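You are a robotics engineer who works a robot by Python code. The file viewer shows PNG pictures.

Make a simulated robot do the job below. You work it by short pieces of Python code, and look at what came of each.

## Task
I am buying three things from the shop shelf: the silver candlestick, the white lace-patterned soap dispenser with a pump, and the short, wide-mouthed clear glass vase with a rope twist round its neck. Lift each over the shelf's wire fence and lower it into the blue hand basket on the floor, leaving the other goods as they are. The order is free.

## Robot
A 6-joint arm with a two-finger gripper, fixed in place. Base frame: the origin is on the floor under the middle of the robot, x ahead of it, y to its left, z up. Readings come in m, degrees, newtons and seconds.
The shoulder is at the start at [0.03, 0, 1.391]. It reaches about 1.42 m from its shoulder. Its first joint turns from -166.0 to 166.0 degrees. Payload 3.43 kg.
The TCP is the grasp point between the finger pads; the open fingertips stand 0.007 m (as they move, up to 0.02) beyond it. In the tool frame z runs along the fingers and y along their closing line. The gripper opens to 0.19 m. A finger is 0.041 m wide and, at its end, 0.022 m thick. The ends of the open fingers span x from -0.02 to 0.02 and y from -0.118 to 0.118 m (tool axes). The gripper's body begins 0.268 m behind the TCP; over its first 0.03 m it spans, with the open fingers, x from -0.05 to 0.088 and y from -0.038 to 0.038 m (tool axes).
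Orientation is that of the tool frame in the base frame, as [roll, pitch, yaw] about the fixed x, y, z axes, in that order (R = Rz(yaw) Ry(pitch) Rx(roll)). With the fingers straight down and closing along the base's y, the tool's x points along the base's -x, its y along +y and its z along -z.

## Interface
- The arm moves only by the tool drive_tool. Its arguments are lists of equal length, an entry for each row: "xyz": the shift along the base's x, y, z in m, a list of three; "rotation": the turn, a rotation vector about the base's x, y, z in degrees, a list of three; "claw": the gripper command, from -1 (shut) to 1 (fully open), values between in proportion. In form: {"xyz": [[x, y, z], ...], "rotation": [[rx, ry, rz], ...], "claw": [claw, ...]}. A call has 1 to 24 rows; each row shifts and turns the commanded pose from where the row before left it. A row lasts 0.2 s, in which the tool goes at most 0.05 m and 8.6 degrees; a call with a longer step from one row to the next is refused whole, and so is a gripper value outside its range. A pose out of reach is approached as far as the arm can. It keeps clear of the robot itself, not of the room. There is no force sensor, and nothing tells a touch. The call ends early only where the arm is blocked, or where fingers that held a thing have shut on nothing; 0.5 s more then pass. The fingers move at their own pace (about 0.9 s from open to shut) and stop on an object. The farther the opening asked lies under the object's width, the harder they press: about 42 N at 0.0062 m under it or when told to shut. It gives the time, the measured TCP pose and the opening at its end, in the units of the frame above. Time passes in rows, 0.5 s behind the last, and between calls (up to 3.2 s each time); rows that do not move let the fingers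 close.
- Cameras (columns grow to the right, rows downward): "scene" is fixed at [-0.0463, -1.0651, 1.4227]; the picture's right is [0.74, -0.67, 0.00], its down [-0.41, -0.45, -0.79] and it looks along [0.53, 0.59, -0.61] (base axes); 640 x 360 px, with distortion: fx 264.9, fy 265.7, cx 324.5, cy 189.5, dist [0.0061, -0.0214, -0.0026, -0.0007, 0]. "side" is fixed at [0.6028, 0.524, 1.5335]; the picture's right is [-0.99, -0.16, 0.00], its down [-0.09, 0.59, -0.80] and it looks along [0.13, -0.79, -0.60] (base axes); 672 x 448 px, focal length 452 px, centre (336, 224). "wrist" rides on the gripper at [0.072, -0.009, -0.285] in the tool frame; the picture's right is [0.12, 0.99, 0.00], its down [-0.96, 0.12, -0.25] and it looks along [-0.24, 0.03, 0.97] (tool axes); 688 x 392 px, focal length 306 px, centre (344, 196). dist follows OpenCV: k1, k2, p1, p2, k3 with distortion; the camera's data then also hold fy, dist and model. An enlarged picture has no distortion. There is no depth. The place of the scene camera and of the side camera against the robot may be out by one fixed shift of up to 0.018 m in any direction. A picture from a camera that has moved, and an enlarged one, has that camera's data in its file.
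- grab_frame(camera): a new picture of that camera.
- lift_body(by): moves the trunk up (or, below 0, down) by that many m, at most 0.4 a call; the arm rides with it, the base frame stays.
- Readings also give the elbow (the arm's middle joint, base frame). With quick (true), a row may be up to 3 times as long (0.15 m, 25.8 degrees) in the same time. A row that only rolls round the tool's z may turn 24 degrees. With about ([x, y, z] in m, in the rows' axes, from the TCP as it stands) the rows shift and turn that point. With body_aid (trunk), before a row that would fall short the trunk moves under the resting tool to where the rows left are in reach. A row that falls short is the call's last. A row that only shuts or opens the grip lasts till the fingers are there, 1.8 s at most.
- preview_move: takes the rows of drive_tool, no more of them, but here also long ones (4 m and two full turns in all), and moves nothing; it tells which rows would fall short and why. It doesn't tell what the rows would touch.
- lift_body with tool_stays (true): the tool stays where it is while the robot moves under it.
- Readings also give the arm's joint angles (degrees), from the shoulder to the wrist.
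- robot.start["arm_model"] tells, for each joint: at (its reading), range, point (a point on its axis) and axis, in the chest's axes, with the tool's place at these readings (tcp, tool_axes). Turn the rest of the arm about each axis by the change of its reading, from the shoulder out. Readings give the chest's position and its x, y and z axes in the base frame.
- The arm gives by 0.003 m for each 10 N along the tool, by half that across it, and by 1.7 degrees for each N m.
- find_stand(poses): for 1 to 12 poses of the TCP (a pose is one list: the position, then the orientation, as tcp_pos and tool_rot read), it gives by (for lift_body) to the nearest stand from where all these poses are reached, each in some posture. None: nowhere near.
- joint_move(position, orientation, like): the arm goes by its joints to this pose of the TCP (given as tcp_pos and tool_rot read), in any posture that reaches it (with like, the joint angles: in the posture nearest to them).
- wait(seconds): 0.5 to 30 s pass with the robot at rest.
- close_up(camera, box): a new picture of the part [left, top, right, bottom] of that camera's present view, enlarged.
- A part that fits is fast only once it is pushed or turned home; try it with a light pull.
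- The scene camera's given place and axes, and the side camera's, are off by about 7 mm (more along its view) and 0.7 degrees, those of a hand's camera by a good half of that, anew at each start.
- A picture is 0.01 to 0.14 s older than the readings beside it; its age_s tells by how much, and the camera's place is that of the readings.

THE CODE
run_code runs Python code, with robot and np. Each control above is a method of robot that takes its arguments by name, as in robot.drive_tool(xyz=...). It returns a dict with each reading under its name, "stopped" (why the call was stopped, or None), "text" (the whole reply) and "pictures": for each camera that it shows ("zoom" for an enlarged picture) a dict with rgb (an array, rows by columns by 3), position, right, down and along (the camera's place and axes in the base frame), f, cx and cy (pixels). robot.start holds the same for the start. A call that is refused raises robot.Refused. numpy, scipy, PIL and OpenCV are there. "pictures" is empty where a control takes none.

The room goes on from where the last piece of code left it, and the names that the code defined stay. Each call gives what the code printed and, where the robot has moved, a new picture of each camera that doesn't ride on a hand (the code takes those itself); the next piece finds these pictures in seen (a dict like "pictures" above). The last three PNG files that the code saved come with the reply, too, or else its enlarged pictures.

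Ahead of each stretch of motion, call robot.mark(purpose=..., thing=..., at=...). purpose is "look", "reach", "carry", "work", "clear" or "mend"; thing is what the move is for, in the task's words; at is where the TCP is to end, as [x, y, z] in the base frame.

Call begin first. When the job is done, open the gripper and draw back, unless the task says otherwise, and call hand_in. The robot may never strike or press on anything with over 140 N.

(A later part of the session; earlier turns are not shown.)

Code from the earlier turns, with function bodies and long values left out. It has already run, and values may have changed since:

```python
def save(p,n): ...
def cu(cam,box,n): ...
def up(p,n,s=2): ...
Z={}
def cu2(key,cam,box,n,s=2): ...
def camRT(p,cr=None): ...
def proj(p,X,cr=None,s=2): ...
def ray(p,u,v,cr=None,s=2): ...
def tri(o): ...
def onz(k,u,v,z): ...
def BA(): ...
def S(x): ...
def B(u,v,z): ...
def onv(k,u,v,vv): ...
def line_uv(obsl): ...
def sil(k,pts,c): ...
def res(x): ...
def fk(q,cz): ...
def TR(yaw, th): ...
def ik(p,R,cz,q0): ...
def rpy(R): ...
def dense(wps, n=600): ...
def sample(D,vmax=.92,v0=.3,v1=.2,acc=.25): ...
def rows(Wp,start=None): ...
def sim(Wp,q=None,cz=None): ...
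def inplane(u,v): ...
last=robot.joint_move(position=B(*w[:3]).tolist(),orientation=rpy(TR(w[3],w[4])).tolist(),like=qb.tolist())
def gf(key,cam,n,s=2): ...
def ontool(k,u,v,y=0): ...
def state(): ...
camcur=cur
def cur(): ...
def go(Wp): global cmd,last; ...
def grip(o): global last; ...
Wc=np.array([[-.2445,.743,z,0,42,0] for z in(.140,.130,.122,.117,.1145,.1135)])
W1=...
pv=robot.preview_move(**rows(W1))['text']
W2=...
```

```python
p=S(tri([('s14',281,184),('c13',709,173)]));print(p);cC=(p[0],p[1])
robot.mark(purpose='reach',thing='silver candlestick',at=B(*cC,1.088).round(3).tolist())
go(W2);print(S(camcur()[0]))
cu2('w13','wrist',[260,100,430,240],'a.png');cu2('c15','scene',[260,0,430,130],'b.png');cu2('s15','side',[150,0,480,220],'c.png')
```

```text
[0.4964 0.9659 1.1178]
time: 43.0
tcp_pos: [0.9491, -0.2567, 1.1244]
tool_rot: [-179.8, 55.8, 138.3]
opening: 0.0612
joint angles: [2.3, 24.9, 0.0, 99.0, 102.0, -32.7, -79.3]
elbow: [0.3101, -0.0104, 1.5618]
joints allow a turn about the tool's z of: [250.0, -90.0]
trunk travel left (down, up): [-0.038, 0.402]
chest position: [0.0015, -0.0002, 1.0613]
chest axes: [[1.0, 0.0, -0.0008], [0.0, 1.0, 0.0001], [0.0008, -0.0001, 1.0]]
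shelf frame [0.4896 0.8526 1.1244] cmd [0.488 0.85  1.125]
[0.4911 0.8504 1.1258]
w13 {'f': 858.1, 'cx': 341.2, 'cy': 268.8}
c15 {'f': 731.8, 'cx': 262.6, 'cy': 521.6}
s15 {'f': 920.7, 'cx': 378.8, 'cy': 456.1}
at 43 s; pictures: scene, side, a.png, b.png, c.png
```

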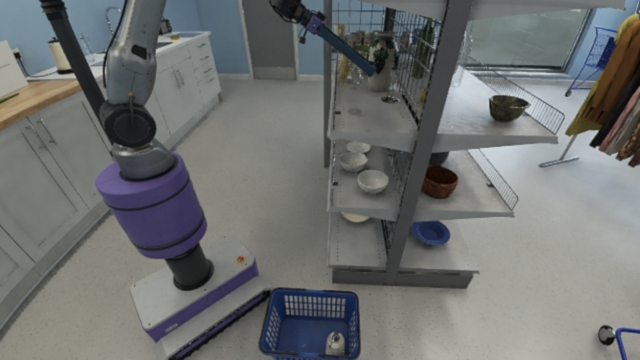

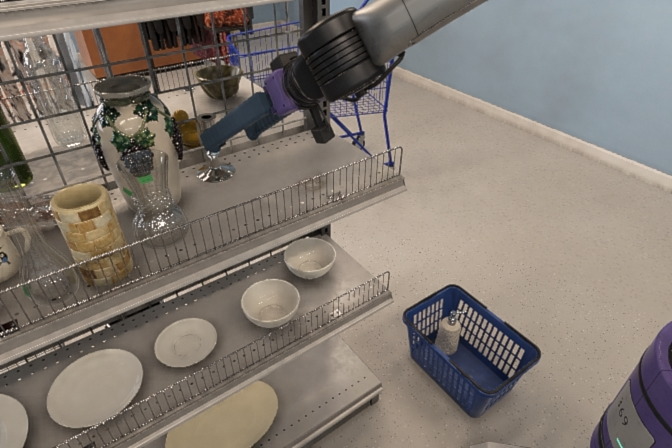

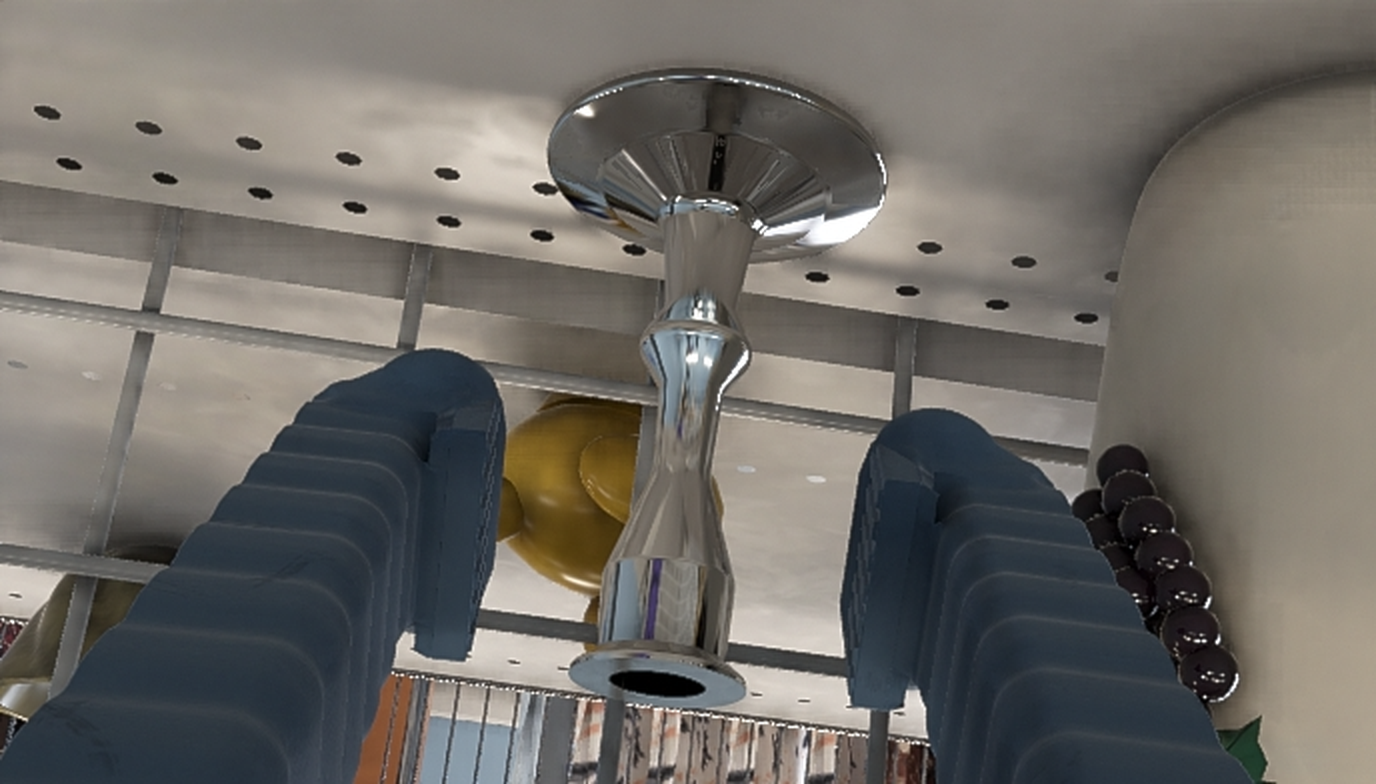

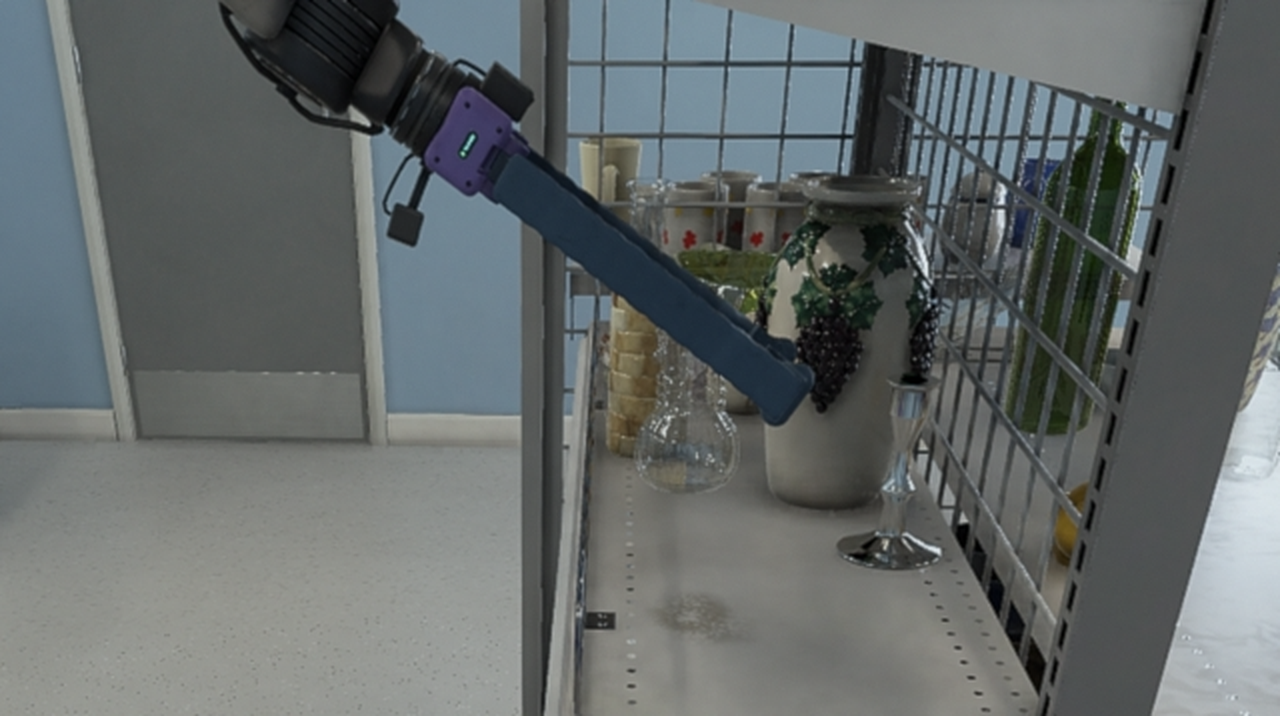

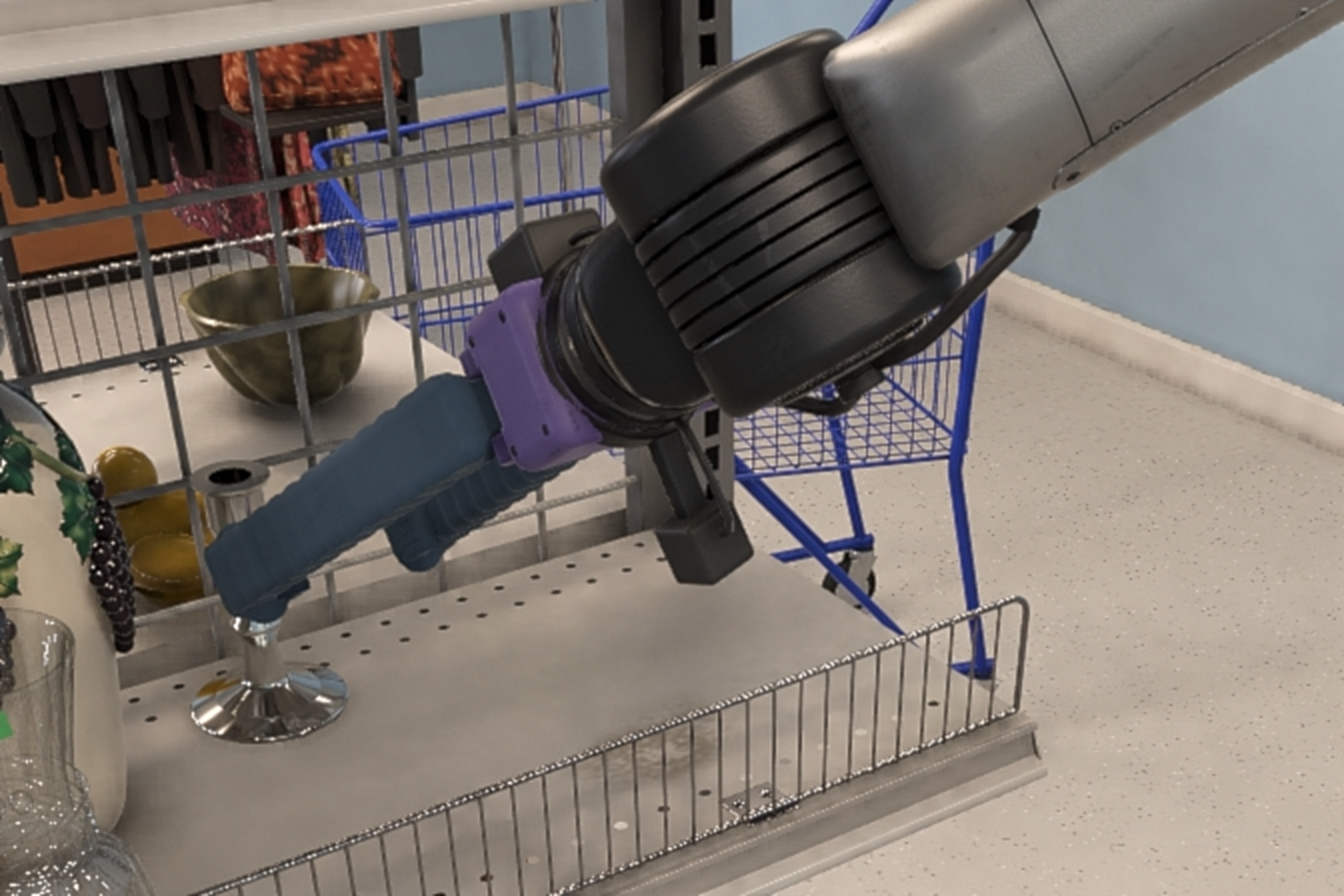

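```python
print(S(onv('w13',657,684,.966)))
Wa=sample(dense([[*state(),.06],[.4925,.925,1.10,3,34,.06],[.495,.966,1.088,3,34,.06]]),vmax=.55,v1=.12,acc=.15)
sim(Wa[-2:]);go(Wa);print(S(camcur()[0]))
cu2('w14','wrist',[260,100,430,240],'a.png');cu2('c15','scene',[260,0,430,130],'b.png');cu2('s15','side',[150,0,480,220],'c.png')
```

```text
[0.4968 0.966  1.1216]
[ 0.494  0.957  1.091  3.    34.     0.06 ] [  7.  34.   0.  87. 104. -29. -85.] 0.0 upper gap 0.040
[ 0.495  0.966  1.088  3.    34.     0.06 ] [  8.  35.   0.  86. 105. -29. -86.] 0.0 upper gap 0.037
time: 45.4
tcp_pos: [1.0349, -0.3341, 1.0863]
tool_rot: [-179.8, 56.0, 138.4]
opening: 0.0612
joint angles: [8.0, 34.9, 0.0, 86.2, 105.0, -28.5, -86.5]
elbow: [0.3895, -0.0494, 1.5046]
joints allow a turn about the tool's z of: [260.0, -80.0]
trunk travel left (down, up): [-0.038, 0.402]
chest position: [0.0018, -0.0001, 1.0613]
chest axes: [[1.0, 0.0, -0.001], [0.0, 1.0, 0.0], [0.001, 0.0, 1.0]]
shelf frame [0.4955 0.968  1.0863] cmd [0.495 0.966 1.088]
[0.4959 0.9666 1.0889]
w14 {'f': 858.1, 'cx': 341.2, 'cy': 268.8}
c15 {'f': 731.8, 'cx': 262.6, 'cy': 521.6}
s15 {'f': 920.7, 'cx': 378.8, 'cy': 456.1}
at 45 s; pictures: scene, side, a.png, b.png, c.png
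```

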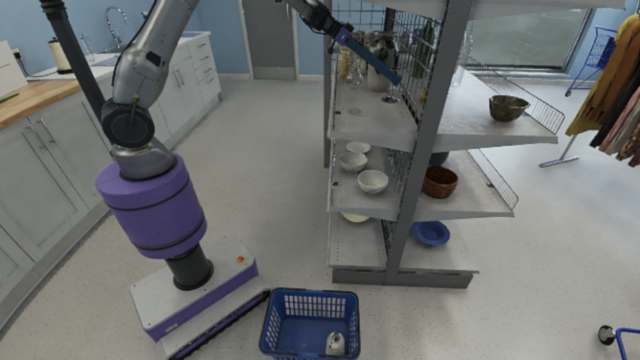

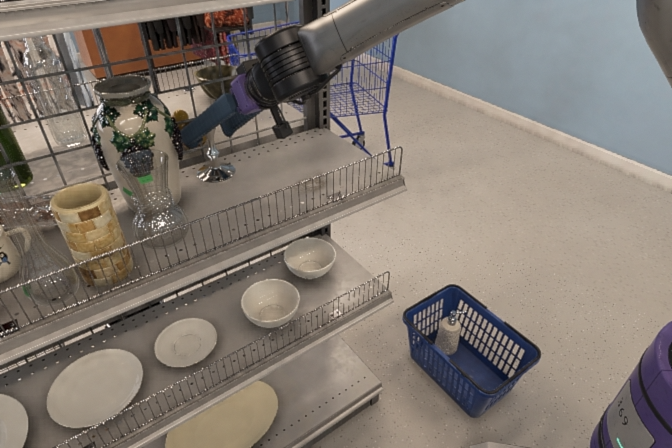

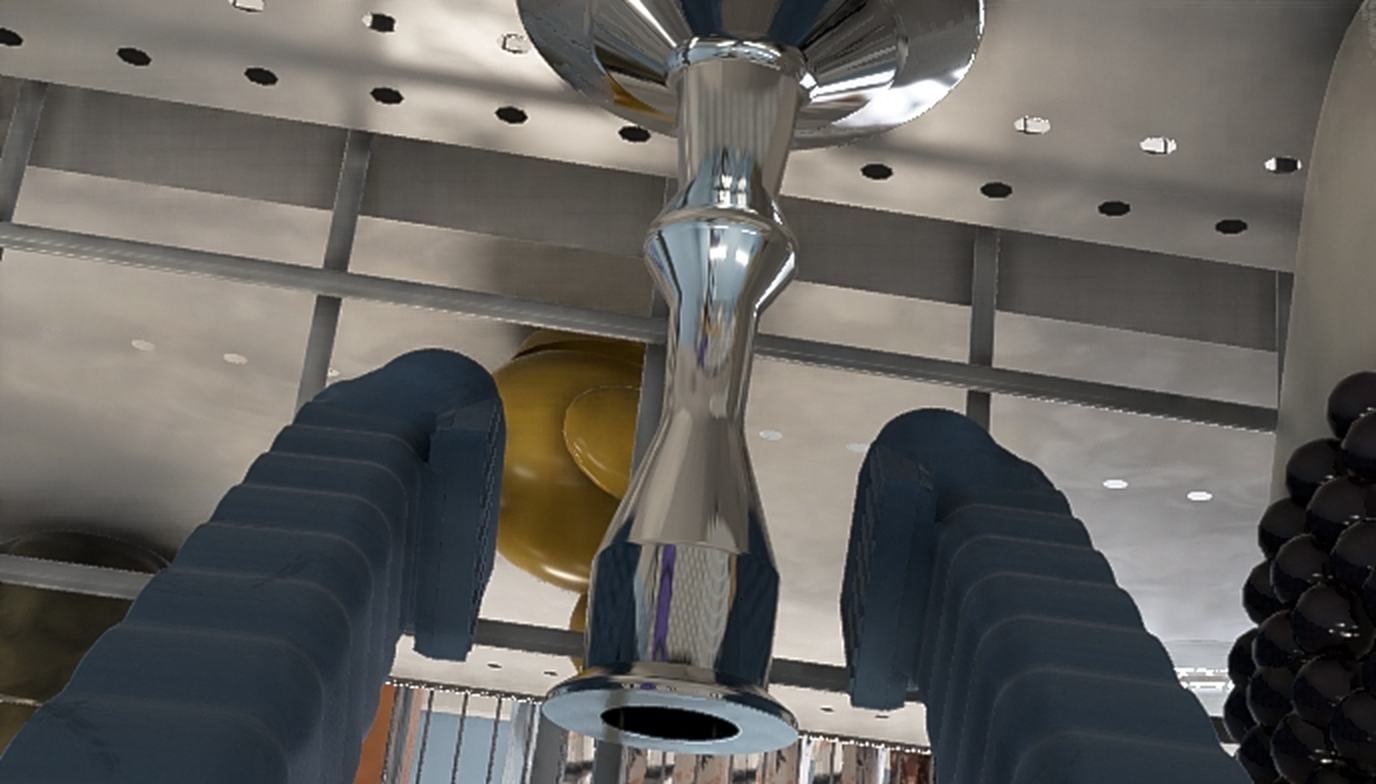

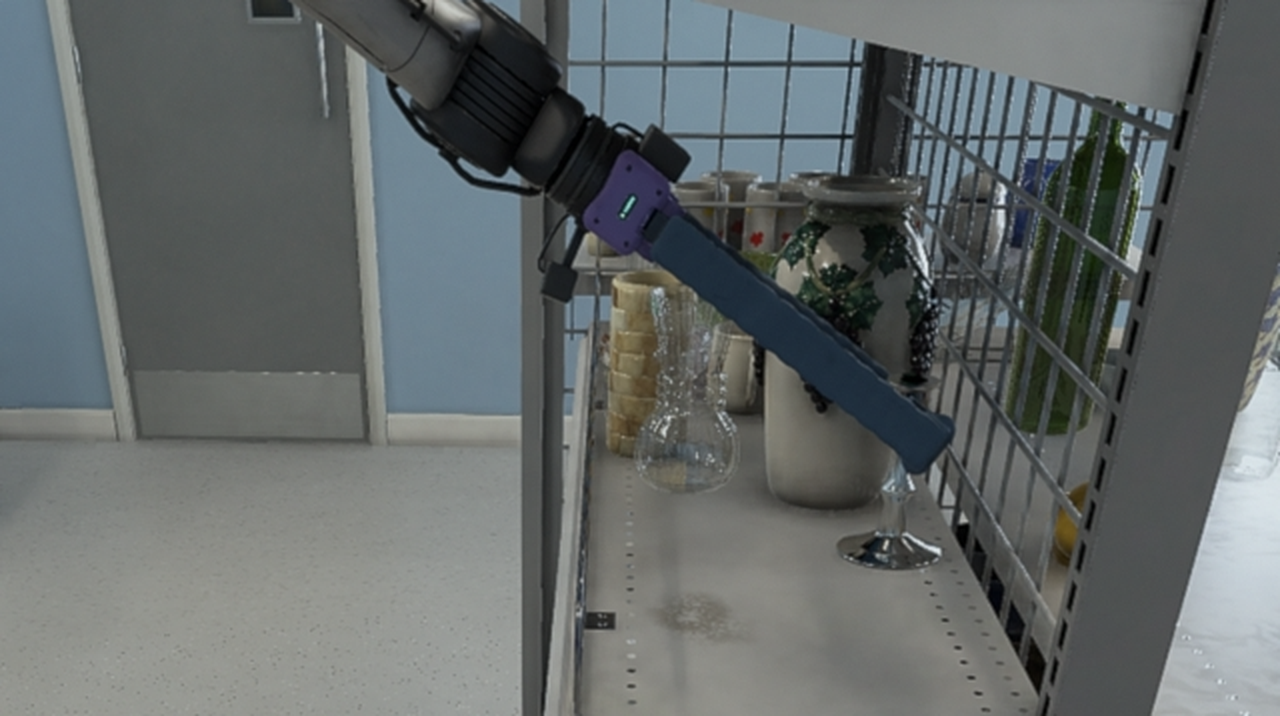

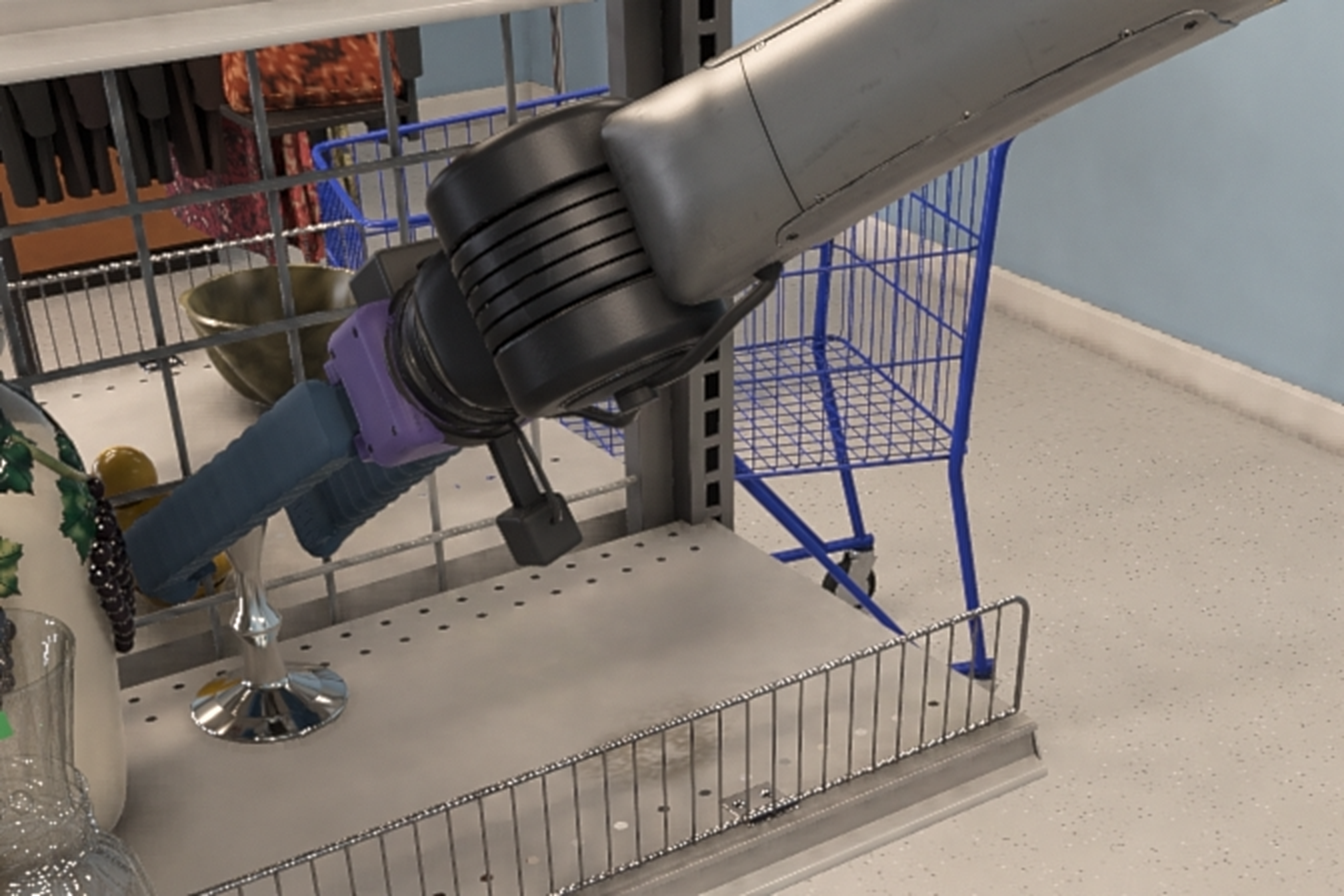

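```python
grip(0)
if .024<last['opening']<.043:
    robot.mark(purpose='carry',thing='silver candlestick',at=B(-.15,.748,.114).round(3).tolist())
    Wa=sample(dense([[*state(),0],[.4945,.948,1.105,3,34,0],[.489,.87,1.16,3,34,0],[.482,.79,1.20,2,34,0]]),vmax=.7,v0=.2,acc=.15)
    sim(Wa);go(Wa)
gf('w15','wrist','a.png');cu2('s16','side',[150,0,480,220],'b.png');cu2('c16','scene',[260,0,430,130],'c.png')
```

```text
opening 0.0389 None [0.4955 0.9675 1.0867]
[ 0.495  0.957  1.097  3.    34.     0.   ] [  7.  34.   0.  87. 105. -29. -86.] 0.0 upper gap 0.035
[ 0.494  0.943  1.109  3.    34.     0.   ] [  7.  32.   0.  88. 106. -30. -87.] 0.0 upper gap 0.033
[ 0.493  0.923  1.125  3.    34.     0.   ] [  6.  30.   0.  90. 107. -31. -87.] 0.0 upper gap 0.031
[ 0.491  0.897  1.143  3.    34.     0.   ] [  5.  27.   0.  92. 108. -32. -88.] 0.0 upper gap 0.030
[ 0.489  0.869  1.16   3.    34.     0.   ] [  3.  25.   0.  94. 109. -33. -88.] 0.0 upper gap 0.032
[ 0.487  0.842  1.176  2.824 34.     0.   ] [  2.  22.   0.  97. 109. -35. -88.] 0.0 upper gap 0.037
[ 0.485  0.819  1.187  2.502 34.     0.   ] [  0.  20.   0.  98. 110. -36. -87.] 0.0 upper gap 0.054
[ 0.483  0.802  1.195  2.206 34.     0.   ] [ -1.  19.   0.  99. 110. -38. -87.] 0.0 upper gap 0.069
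[ 0.482  0.79   1.2    2.    34.     0.   ] [ -2.  18.   0. 100. 111. -38. -87.] 0.0 upper gap 0.071
time: 48.5
tcp_pos: [0.9008, -0.2185, 1.1993]
tool_rot: [-179.3, 55.8, 138.1]
opening: 0.0389
joint angles: [-1.4, 17.5, 0.0, 99.9, 111.1, -38.1, -88.1]
elbow: [0.2421, 0.0049, 1.5917]
joints allow a turn about the tool's z of: [260.0, -80.0]
trunk travel left (down, up): [-0.038, 0.402]
chest position: [0.0019, -0.0002, 1.0613]
chest axes: [[1.0, 0.0, -0.0012], [0.0, 1.0, 0.0001], [0.0012, -0.0001, 1.0]]
shelf frame [0.4825 0.7915 1.1993] cmd [0.482 0.79  1.2  ]
s16 {'f': 920.7, 'cx': 378.8, 'cy': 456.1}
c16 {'f': 731.8, 'cx': 262.6, 'cy': 521.6}
at 48 s; pictures: scene, side, a.png, b.png, c.png
```

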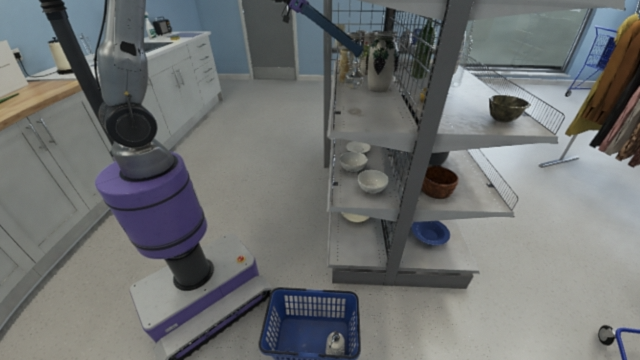

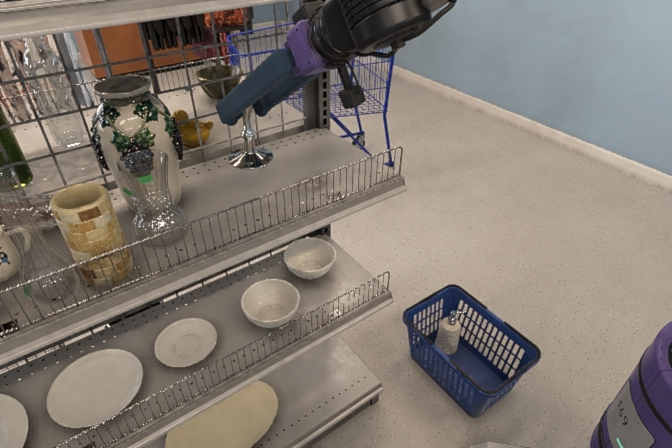

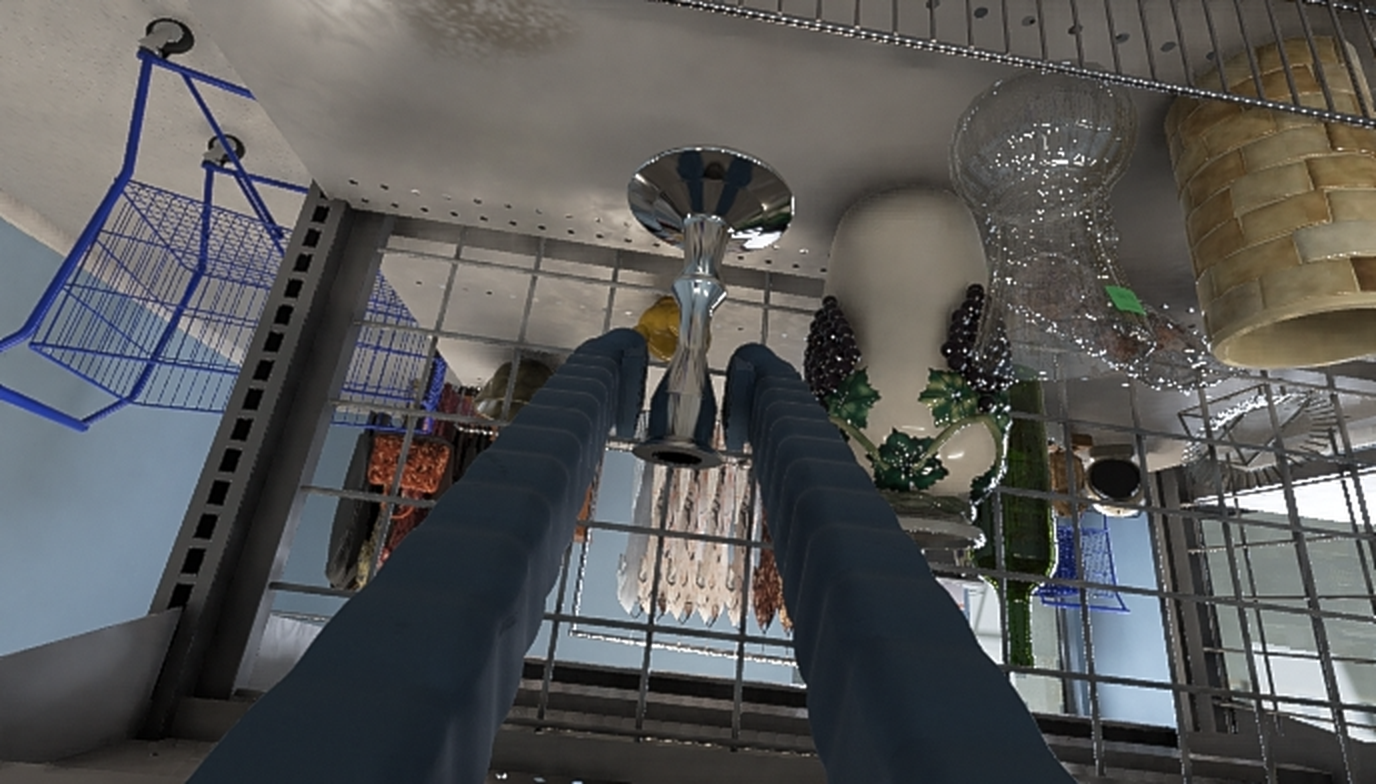

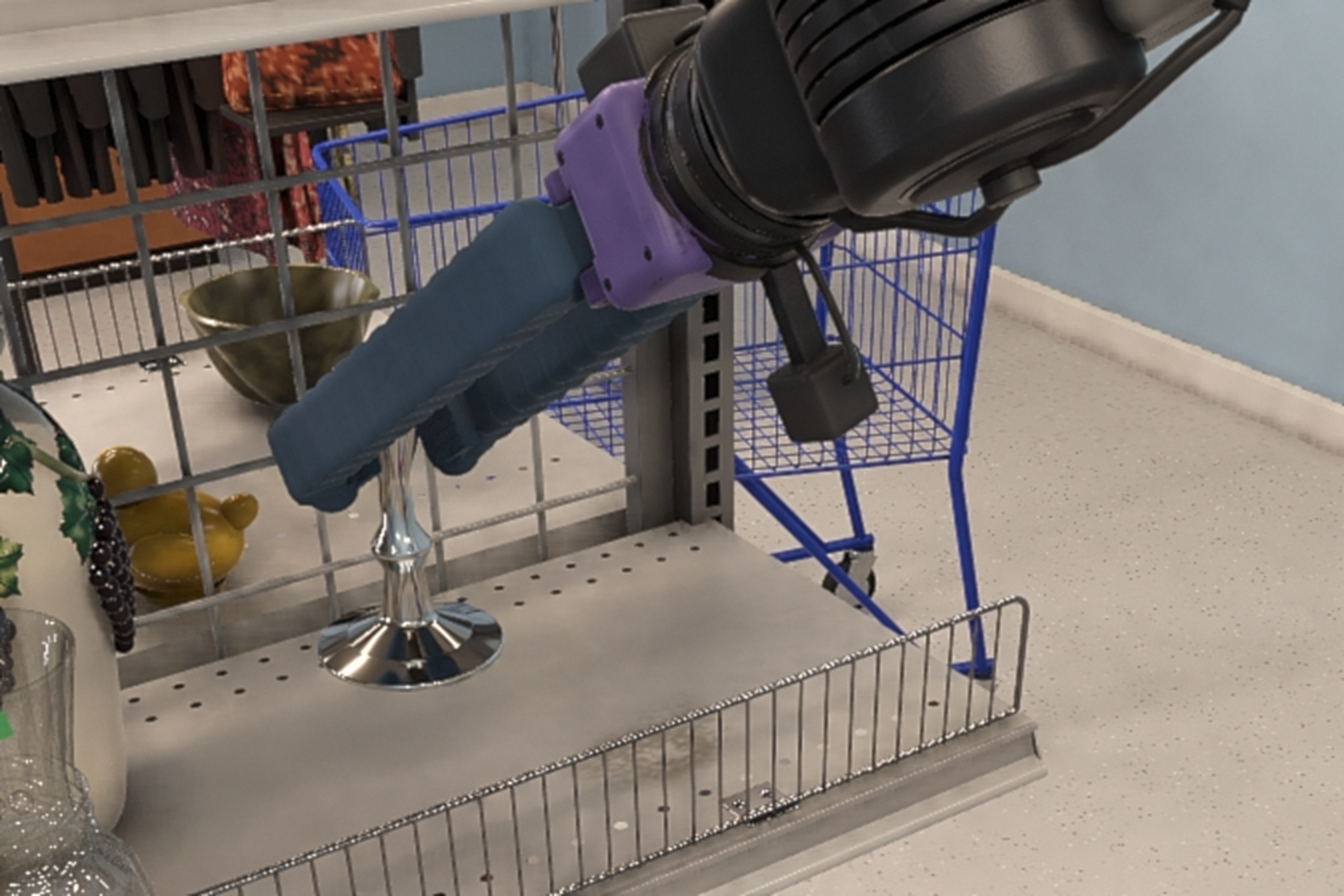

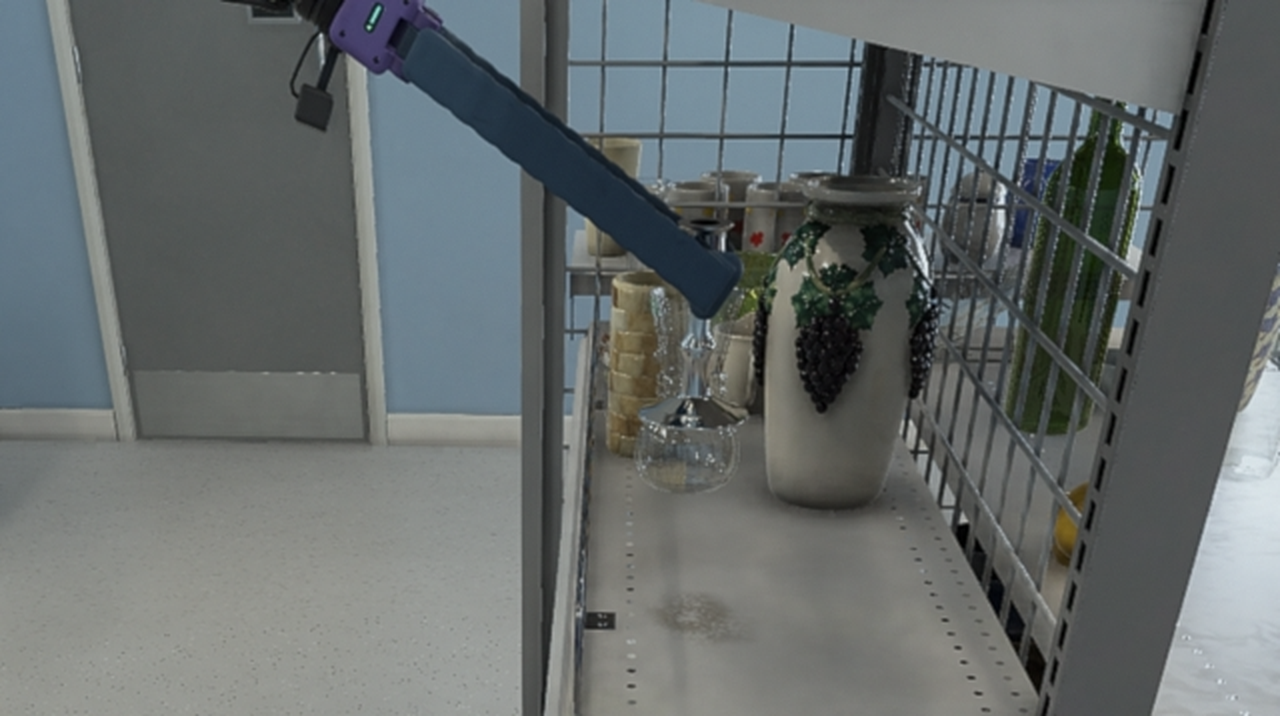

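```python
cu2('w16','wrist',[260,100,430,240],'a.png');cu2('s17','side',[340,250,560,430],'b.png')
print('base',S(tri([('w15',711,198),('s16',410,644),('c16',695,413)])))
print('disp',S(tri([('s13',688,310),('c14',795,553)])),S(onz('c14',795,553,.213)))
print('floor',[S(onz('c14',u,v,.005))[:2] for u,v in[(660,475),(810,484),(520,467),(862,580),(862,520),(460,580)]])
print('rim',[S(onz('c14',u,v,0.235))[:2] for u,v in[(387,450),(371,540),(920,480),(800,318),(670,308)]])
```

```text
w16 {'f': 858.1, 'cx': 341.2, 'cy': 268.8}
s17 {'f': 1125.3, 'cx': 52.3, 'cy': -64.7}
base [0.4832 0.7897 1.0931]
disp [-0.2471  0.7381  0.2115] [-0.2482  0.7371  0.213 ]
floor [array([-0.0959,  0.6175]), array([-0.0973,  0.7526]), array([-0.095 ,  0.4903]), array([-0.1766,  0.7978]), array([-0.1265,  0.7986]), array([-0.1937,  0.4539])]
rim [array([-0.1976,  0.4236]), array([-0.264 ,  0.4267]), array([-0.2005,  0.8298]), array([-0.073 ,  0.7378]), array([-0.0693,  0.6306])]
at 48 s; pictures: a.png, b.png
```

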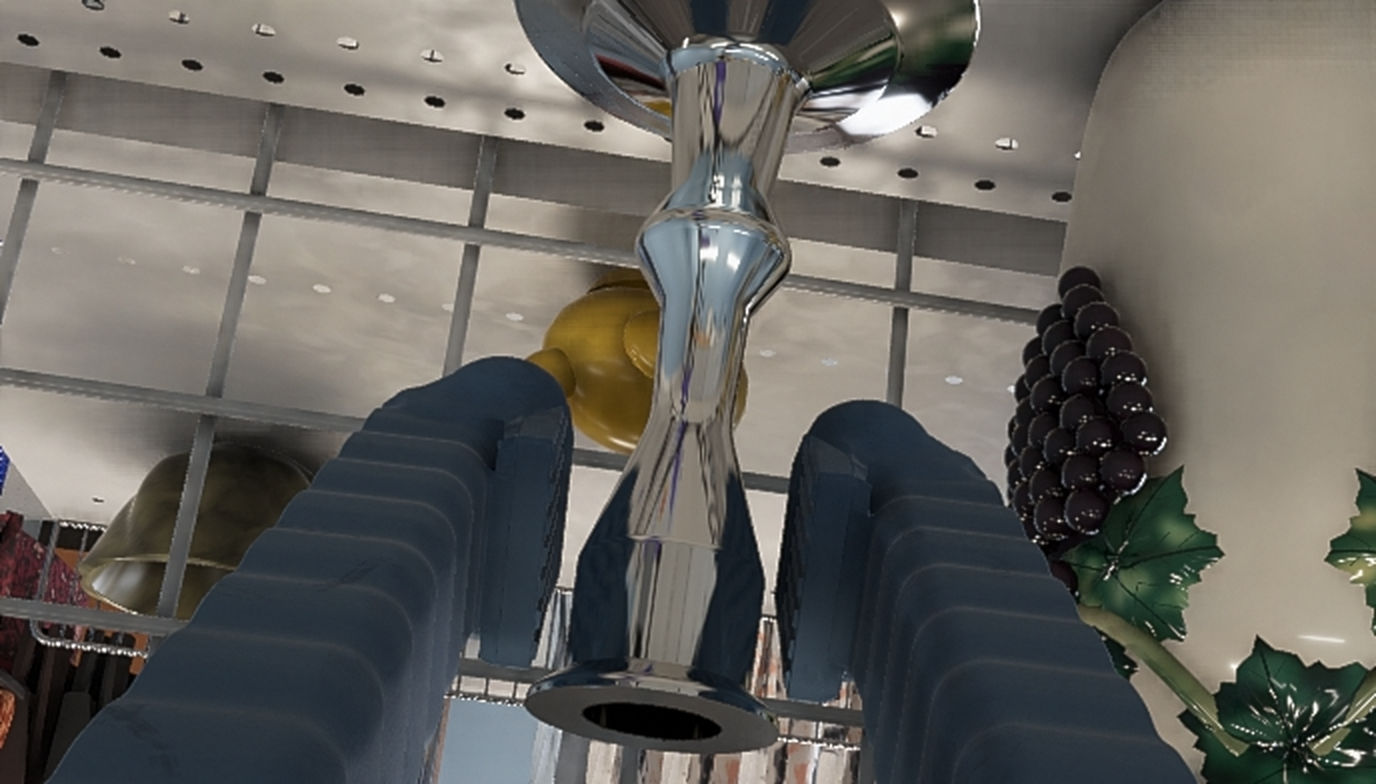

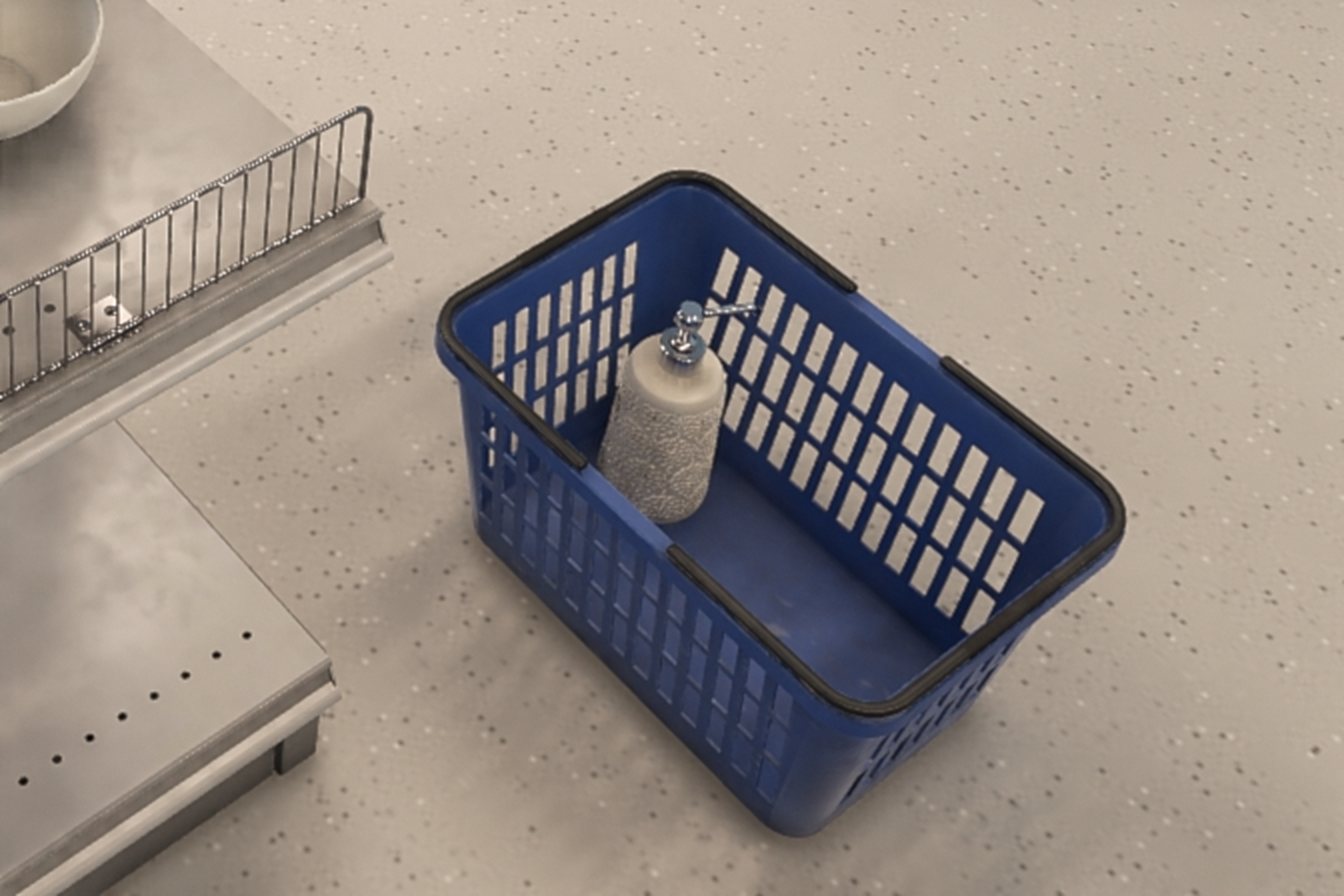

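```python
Wc=sample(dense([[*state(),0],[.445,.70,1.21,-2,34,0],[.35,.645,1.21,-8,34,0],[.2,.63,1.19,-15,34,0],[.02,.695,1.11,-19,34,0],[-.115,.775,.92,-14,34,0],[-.145,.785,.74,-7,34,0]]),vmax=.98,v0=.3,v1=.35,acc=.3)
print(len(Wc));sim(Wc);pv=robot.preview_move(**rows(Wc[:24]))['text'];print(pv)
if pv.startswith('every') and len(Wc)<=24: go(Wc)
cu2('w17','wrist',[260,100,430,240],'a.png');cu2('s18','side',[340,150,600,430],'b.png');cu2('c17','scene',[280,190,400,290],'c.png')
```

```text
23
[ 0.478  0.769  1.203  1.321 34.     0.   ] [ -3.  16.   0. 102. 111. -40. -85.] 0.0 upper gap 0.081
[ 0.467  0.737  1.207  0.026 34.     0.   ] [ -5.  14.   0. 105. 110. -43. -83.] 0.0 upper gap 0.096
[ 0.443  0.698  1.21  -2.178 34.     0.   ] [ -8.  11.   0. 109. 110. -46. -80.] 0.0 upper gap 0.115
[ 0.407  0.668  1.21  -4.72  34.     0.   ] [ -9.   8.   0. 113. 110. -49. -77.] 0.0 upper gap 0.130
[ 0.364  0.649  1.21  -7.217 34.     0.   ] [ -8.   5.   0. 117. 110. -50. -75.] 0.0 upper gap 0.140
[ 0.318  0.64   1.209 -9.722 34.     0.   ] [ -7.   2.   0. 120. 110. -51. -74.] 0.0 upper gap 0.145
[  0.272   0.634   1.203 -12.08   34.      0.   ] [ -4.  -0.   0. 124. 109. -50. -73.] 0.0 upper gap 0.151
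[  0.226   0.631   1.195 -14.104  34.      0.   ] [ -1.  -2.   0. 127. 108. -49. -71.] 0.0 upper gap 0.158
[  0.18    0.631   1.185 -15.595  34.      0.   ] [  3.  -4.   0. 130. 105. -47. -70.] 0.0 upper gap 0.165
[  0.137   0.642   1.172 -16.856  34.      0.   ] [  9.  -5.   0. 133. 101. -43. -68.] 0.0 upper gap 0.170
[  0.096   0.658   1.155 -17.903  34.      0.   ] [ 15.  -4.   0. 135.  96. -38. -65.] 0.0 upper gap 0.174
[  0.058   0.676   1.135 -18.664  34.      0.   ] [ 21.  -2.   0. 137.  88. -34. -60.] 0.0 upper gap 0.179
[  0.022   0.694   1.111 -18.999  34.      0.   ] [ 27.   0.   0. 138.  77. -31. -52.] 0.0 upper gap 0.180
[ -0.012   0.712   1.083 -18.724  34.      0.   ] [ 33.   3.   0. 140.  62. -29. -40.] 0.0 upper gap 0.190
[ -0.041   0.729   1.051 -18.021  34.      0.   ] [ 38.   7.   0. 141.  46. -29. -27.] 0.0 upper gap 0.212
[ -0.068   0.747   1.016 -17.041  34.      0.   ] [ 43.  12.   0. 141.  31. -31. -16.] 0.0 upper gap 0.239
[ -0.091   0.762   0.978 -15.86   34.      0.   ] [ 47.  17.   0. 141.  19. -35.  -8.] 0.0 upper gap 0.269
[ -0.11    0.773   0.937 -14.533  34.      0.   ] [ 51.  23.   0. 142.  11. -41.  -4.] 0.0 upper gap 0.303
[ -0.123   0.778   0.892 -13.087  34.      0.   ] [ 54.  29.   0. 142.   5. -47.  -1.] 0.0 upper gap 0.341
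[ -0.133   0.781   0.847 -11.407  34.      0.   ] [ 57.  35.   0. 142.  -0. -53.  -0.] 0.0 upper gap 0.380
[-0.141  0.784  0.801 -9.563 34.     0.   ] [ 59.  41.   0. 141.  -4. -58.  -0.] 0.0 upper gap 0.421
[-0.144  0.785  0.764 -8.006 34.     0.   ] [ 61.  46.   0. 140.  -7. -62.  -1.] 0.0 upper gap 0.454
[-0.145  0.785  0.74  -7.    34.     0.   ] [ 61.  49.   0. 140.  -9. -64.  -2.] 0.0 upper gap 0.475
every row is in reach
time: 53.6
tcp_pos: [0.454, -0.6583, 0.7402]
tool_rot: [-179.5, 56.0, 128.9]
opening: 0.0381
joint angles: [61.6, 48.5, 0.0, 139.5, -9.2, -64.0, -1.8]
elbow: [0.2459, -0.403, 1.4075]
joints allow a turn about the tool's z of: [170.0, -170.0]
trunk travel left (down, up): [-0.038, 0.402]
chest position: [0.0015, -0.0005, 1.0613]
chest axes: [[1.0, 0.0, -0.0007], [0.0, 1.0, 0.0004], [0.0007, -0.0004, 1.0]]
shelf frame [-0.1445  0.7865  0.7402] cmd [-0.145  0.785  0.74 ]
w17 {'f': 858.1, 'cx': 341.2, 'cy': 268.8}
s18 {'f': 723.4, 'cx': 134.4, 'cy': 118.4}
c17 {'f': 949.0, 'cx': 264.1, 'cy': -1.8}
at 54 s; pictures: scene, side, a.png, b.png, c.png
```

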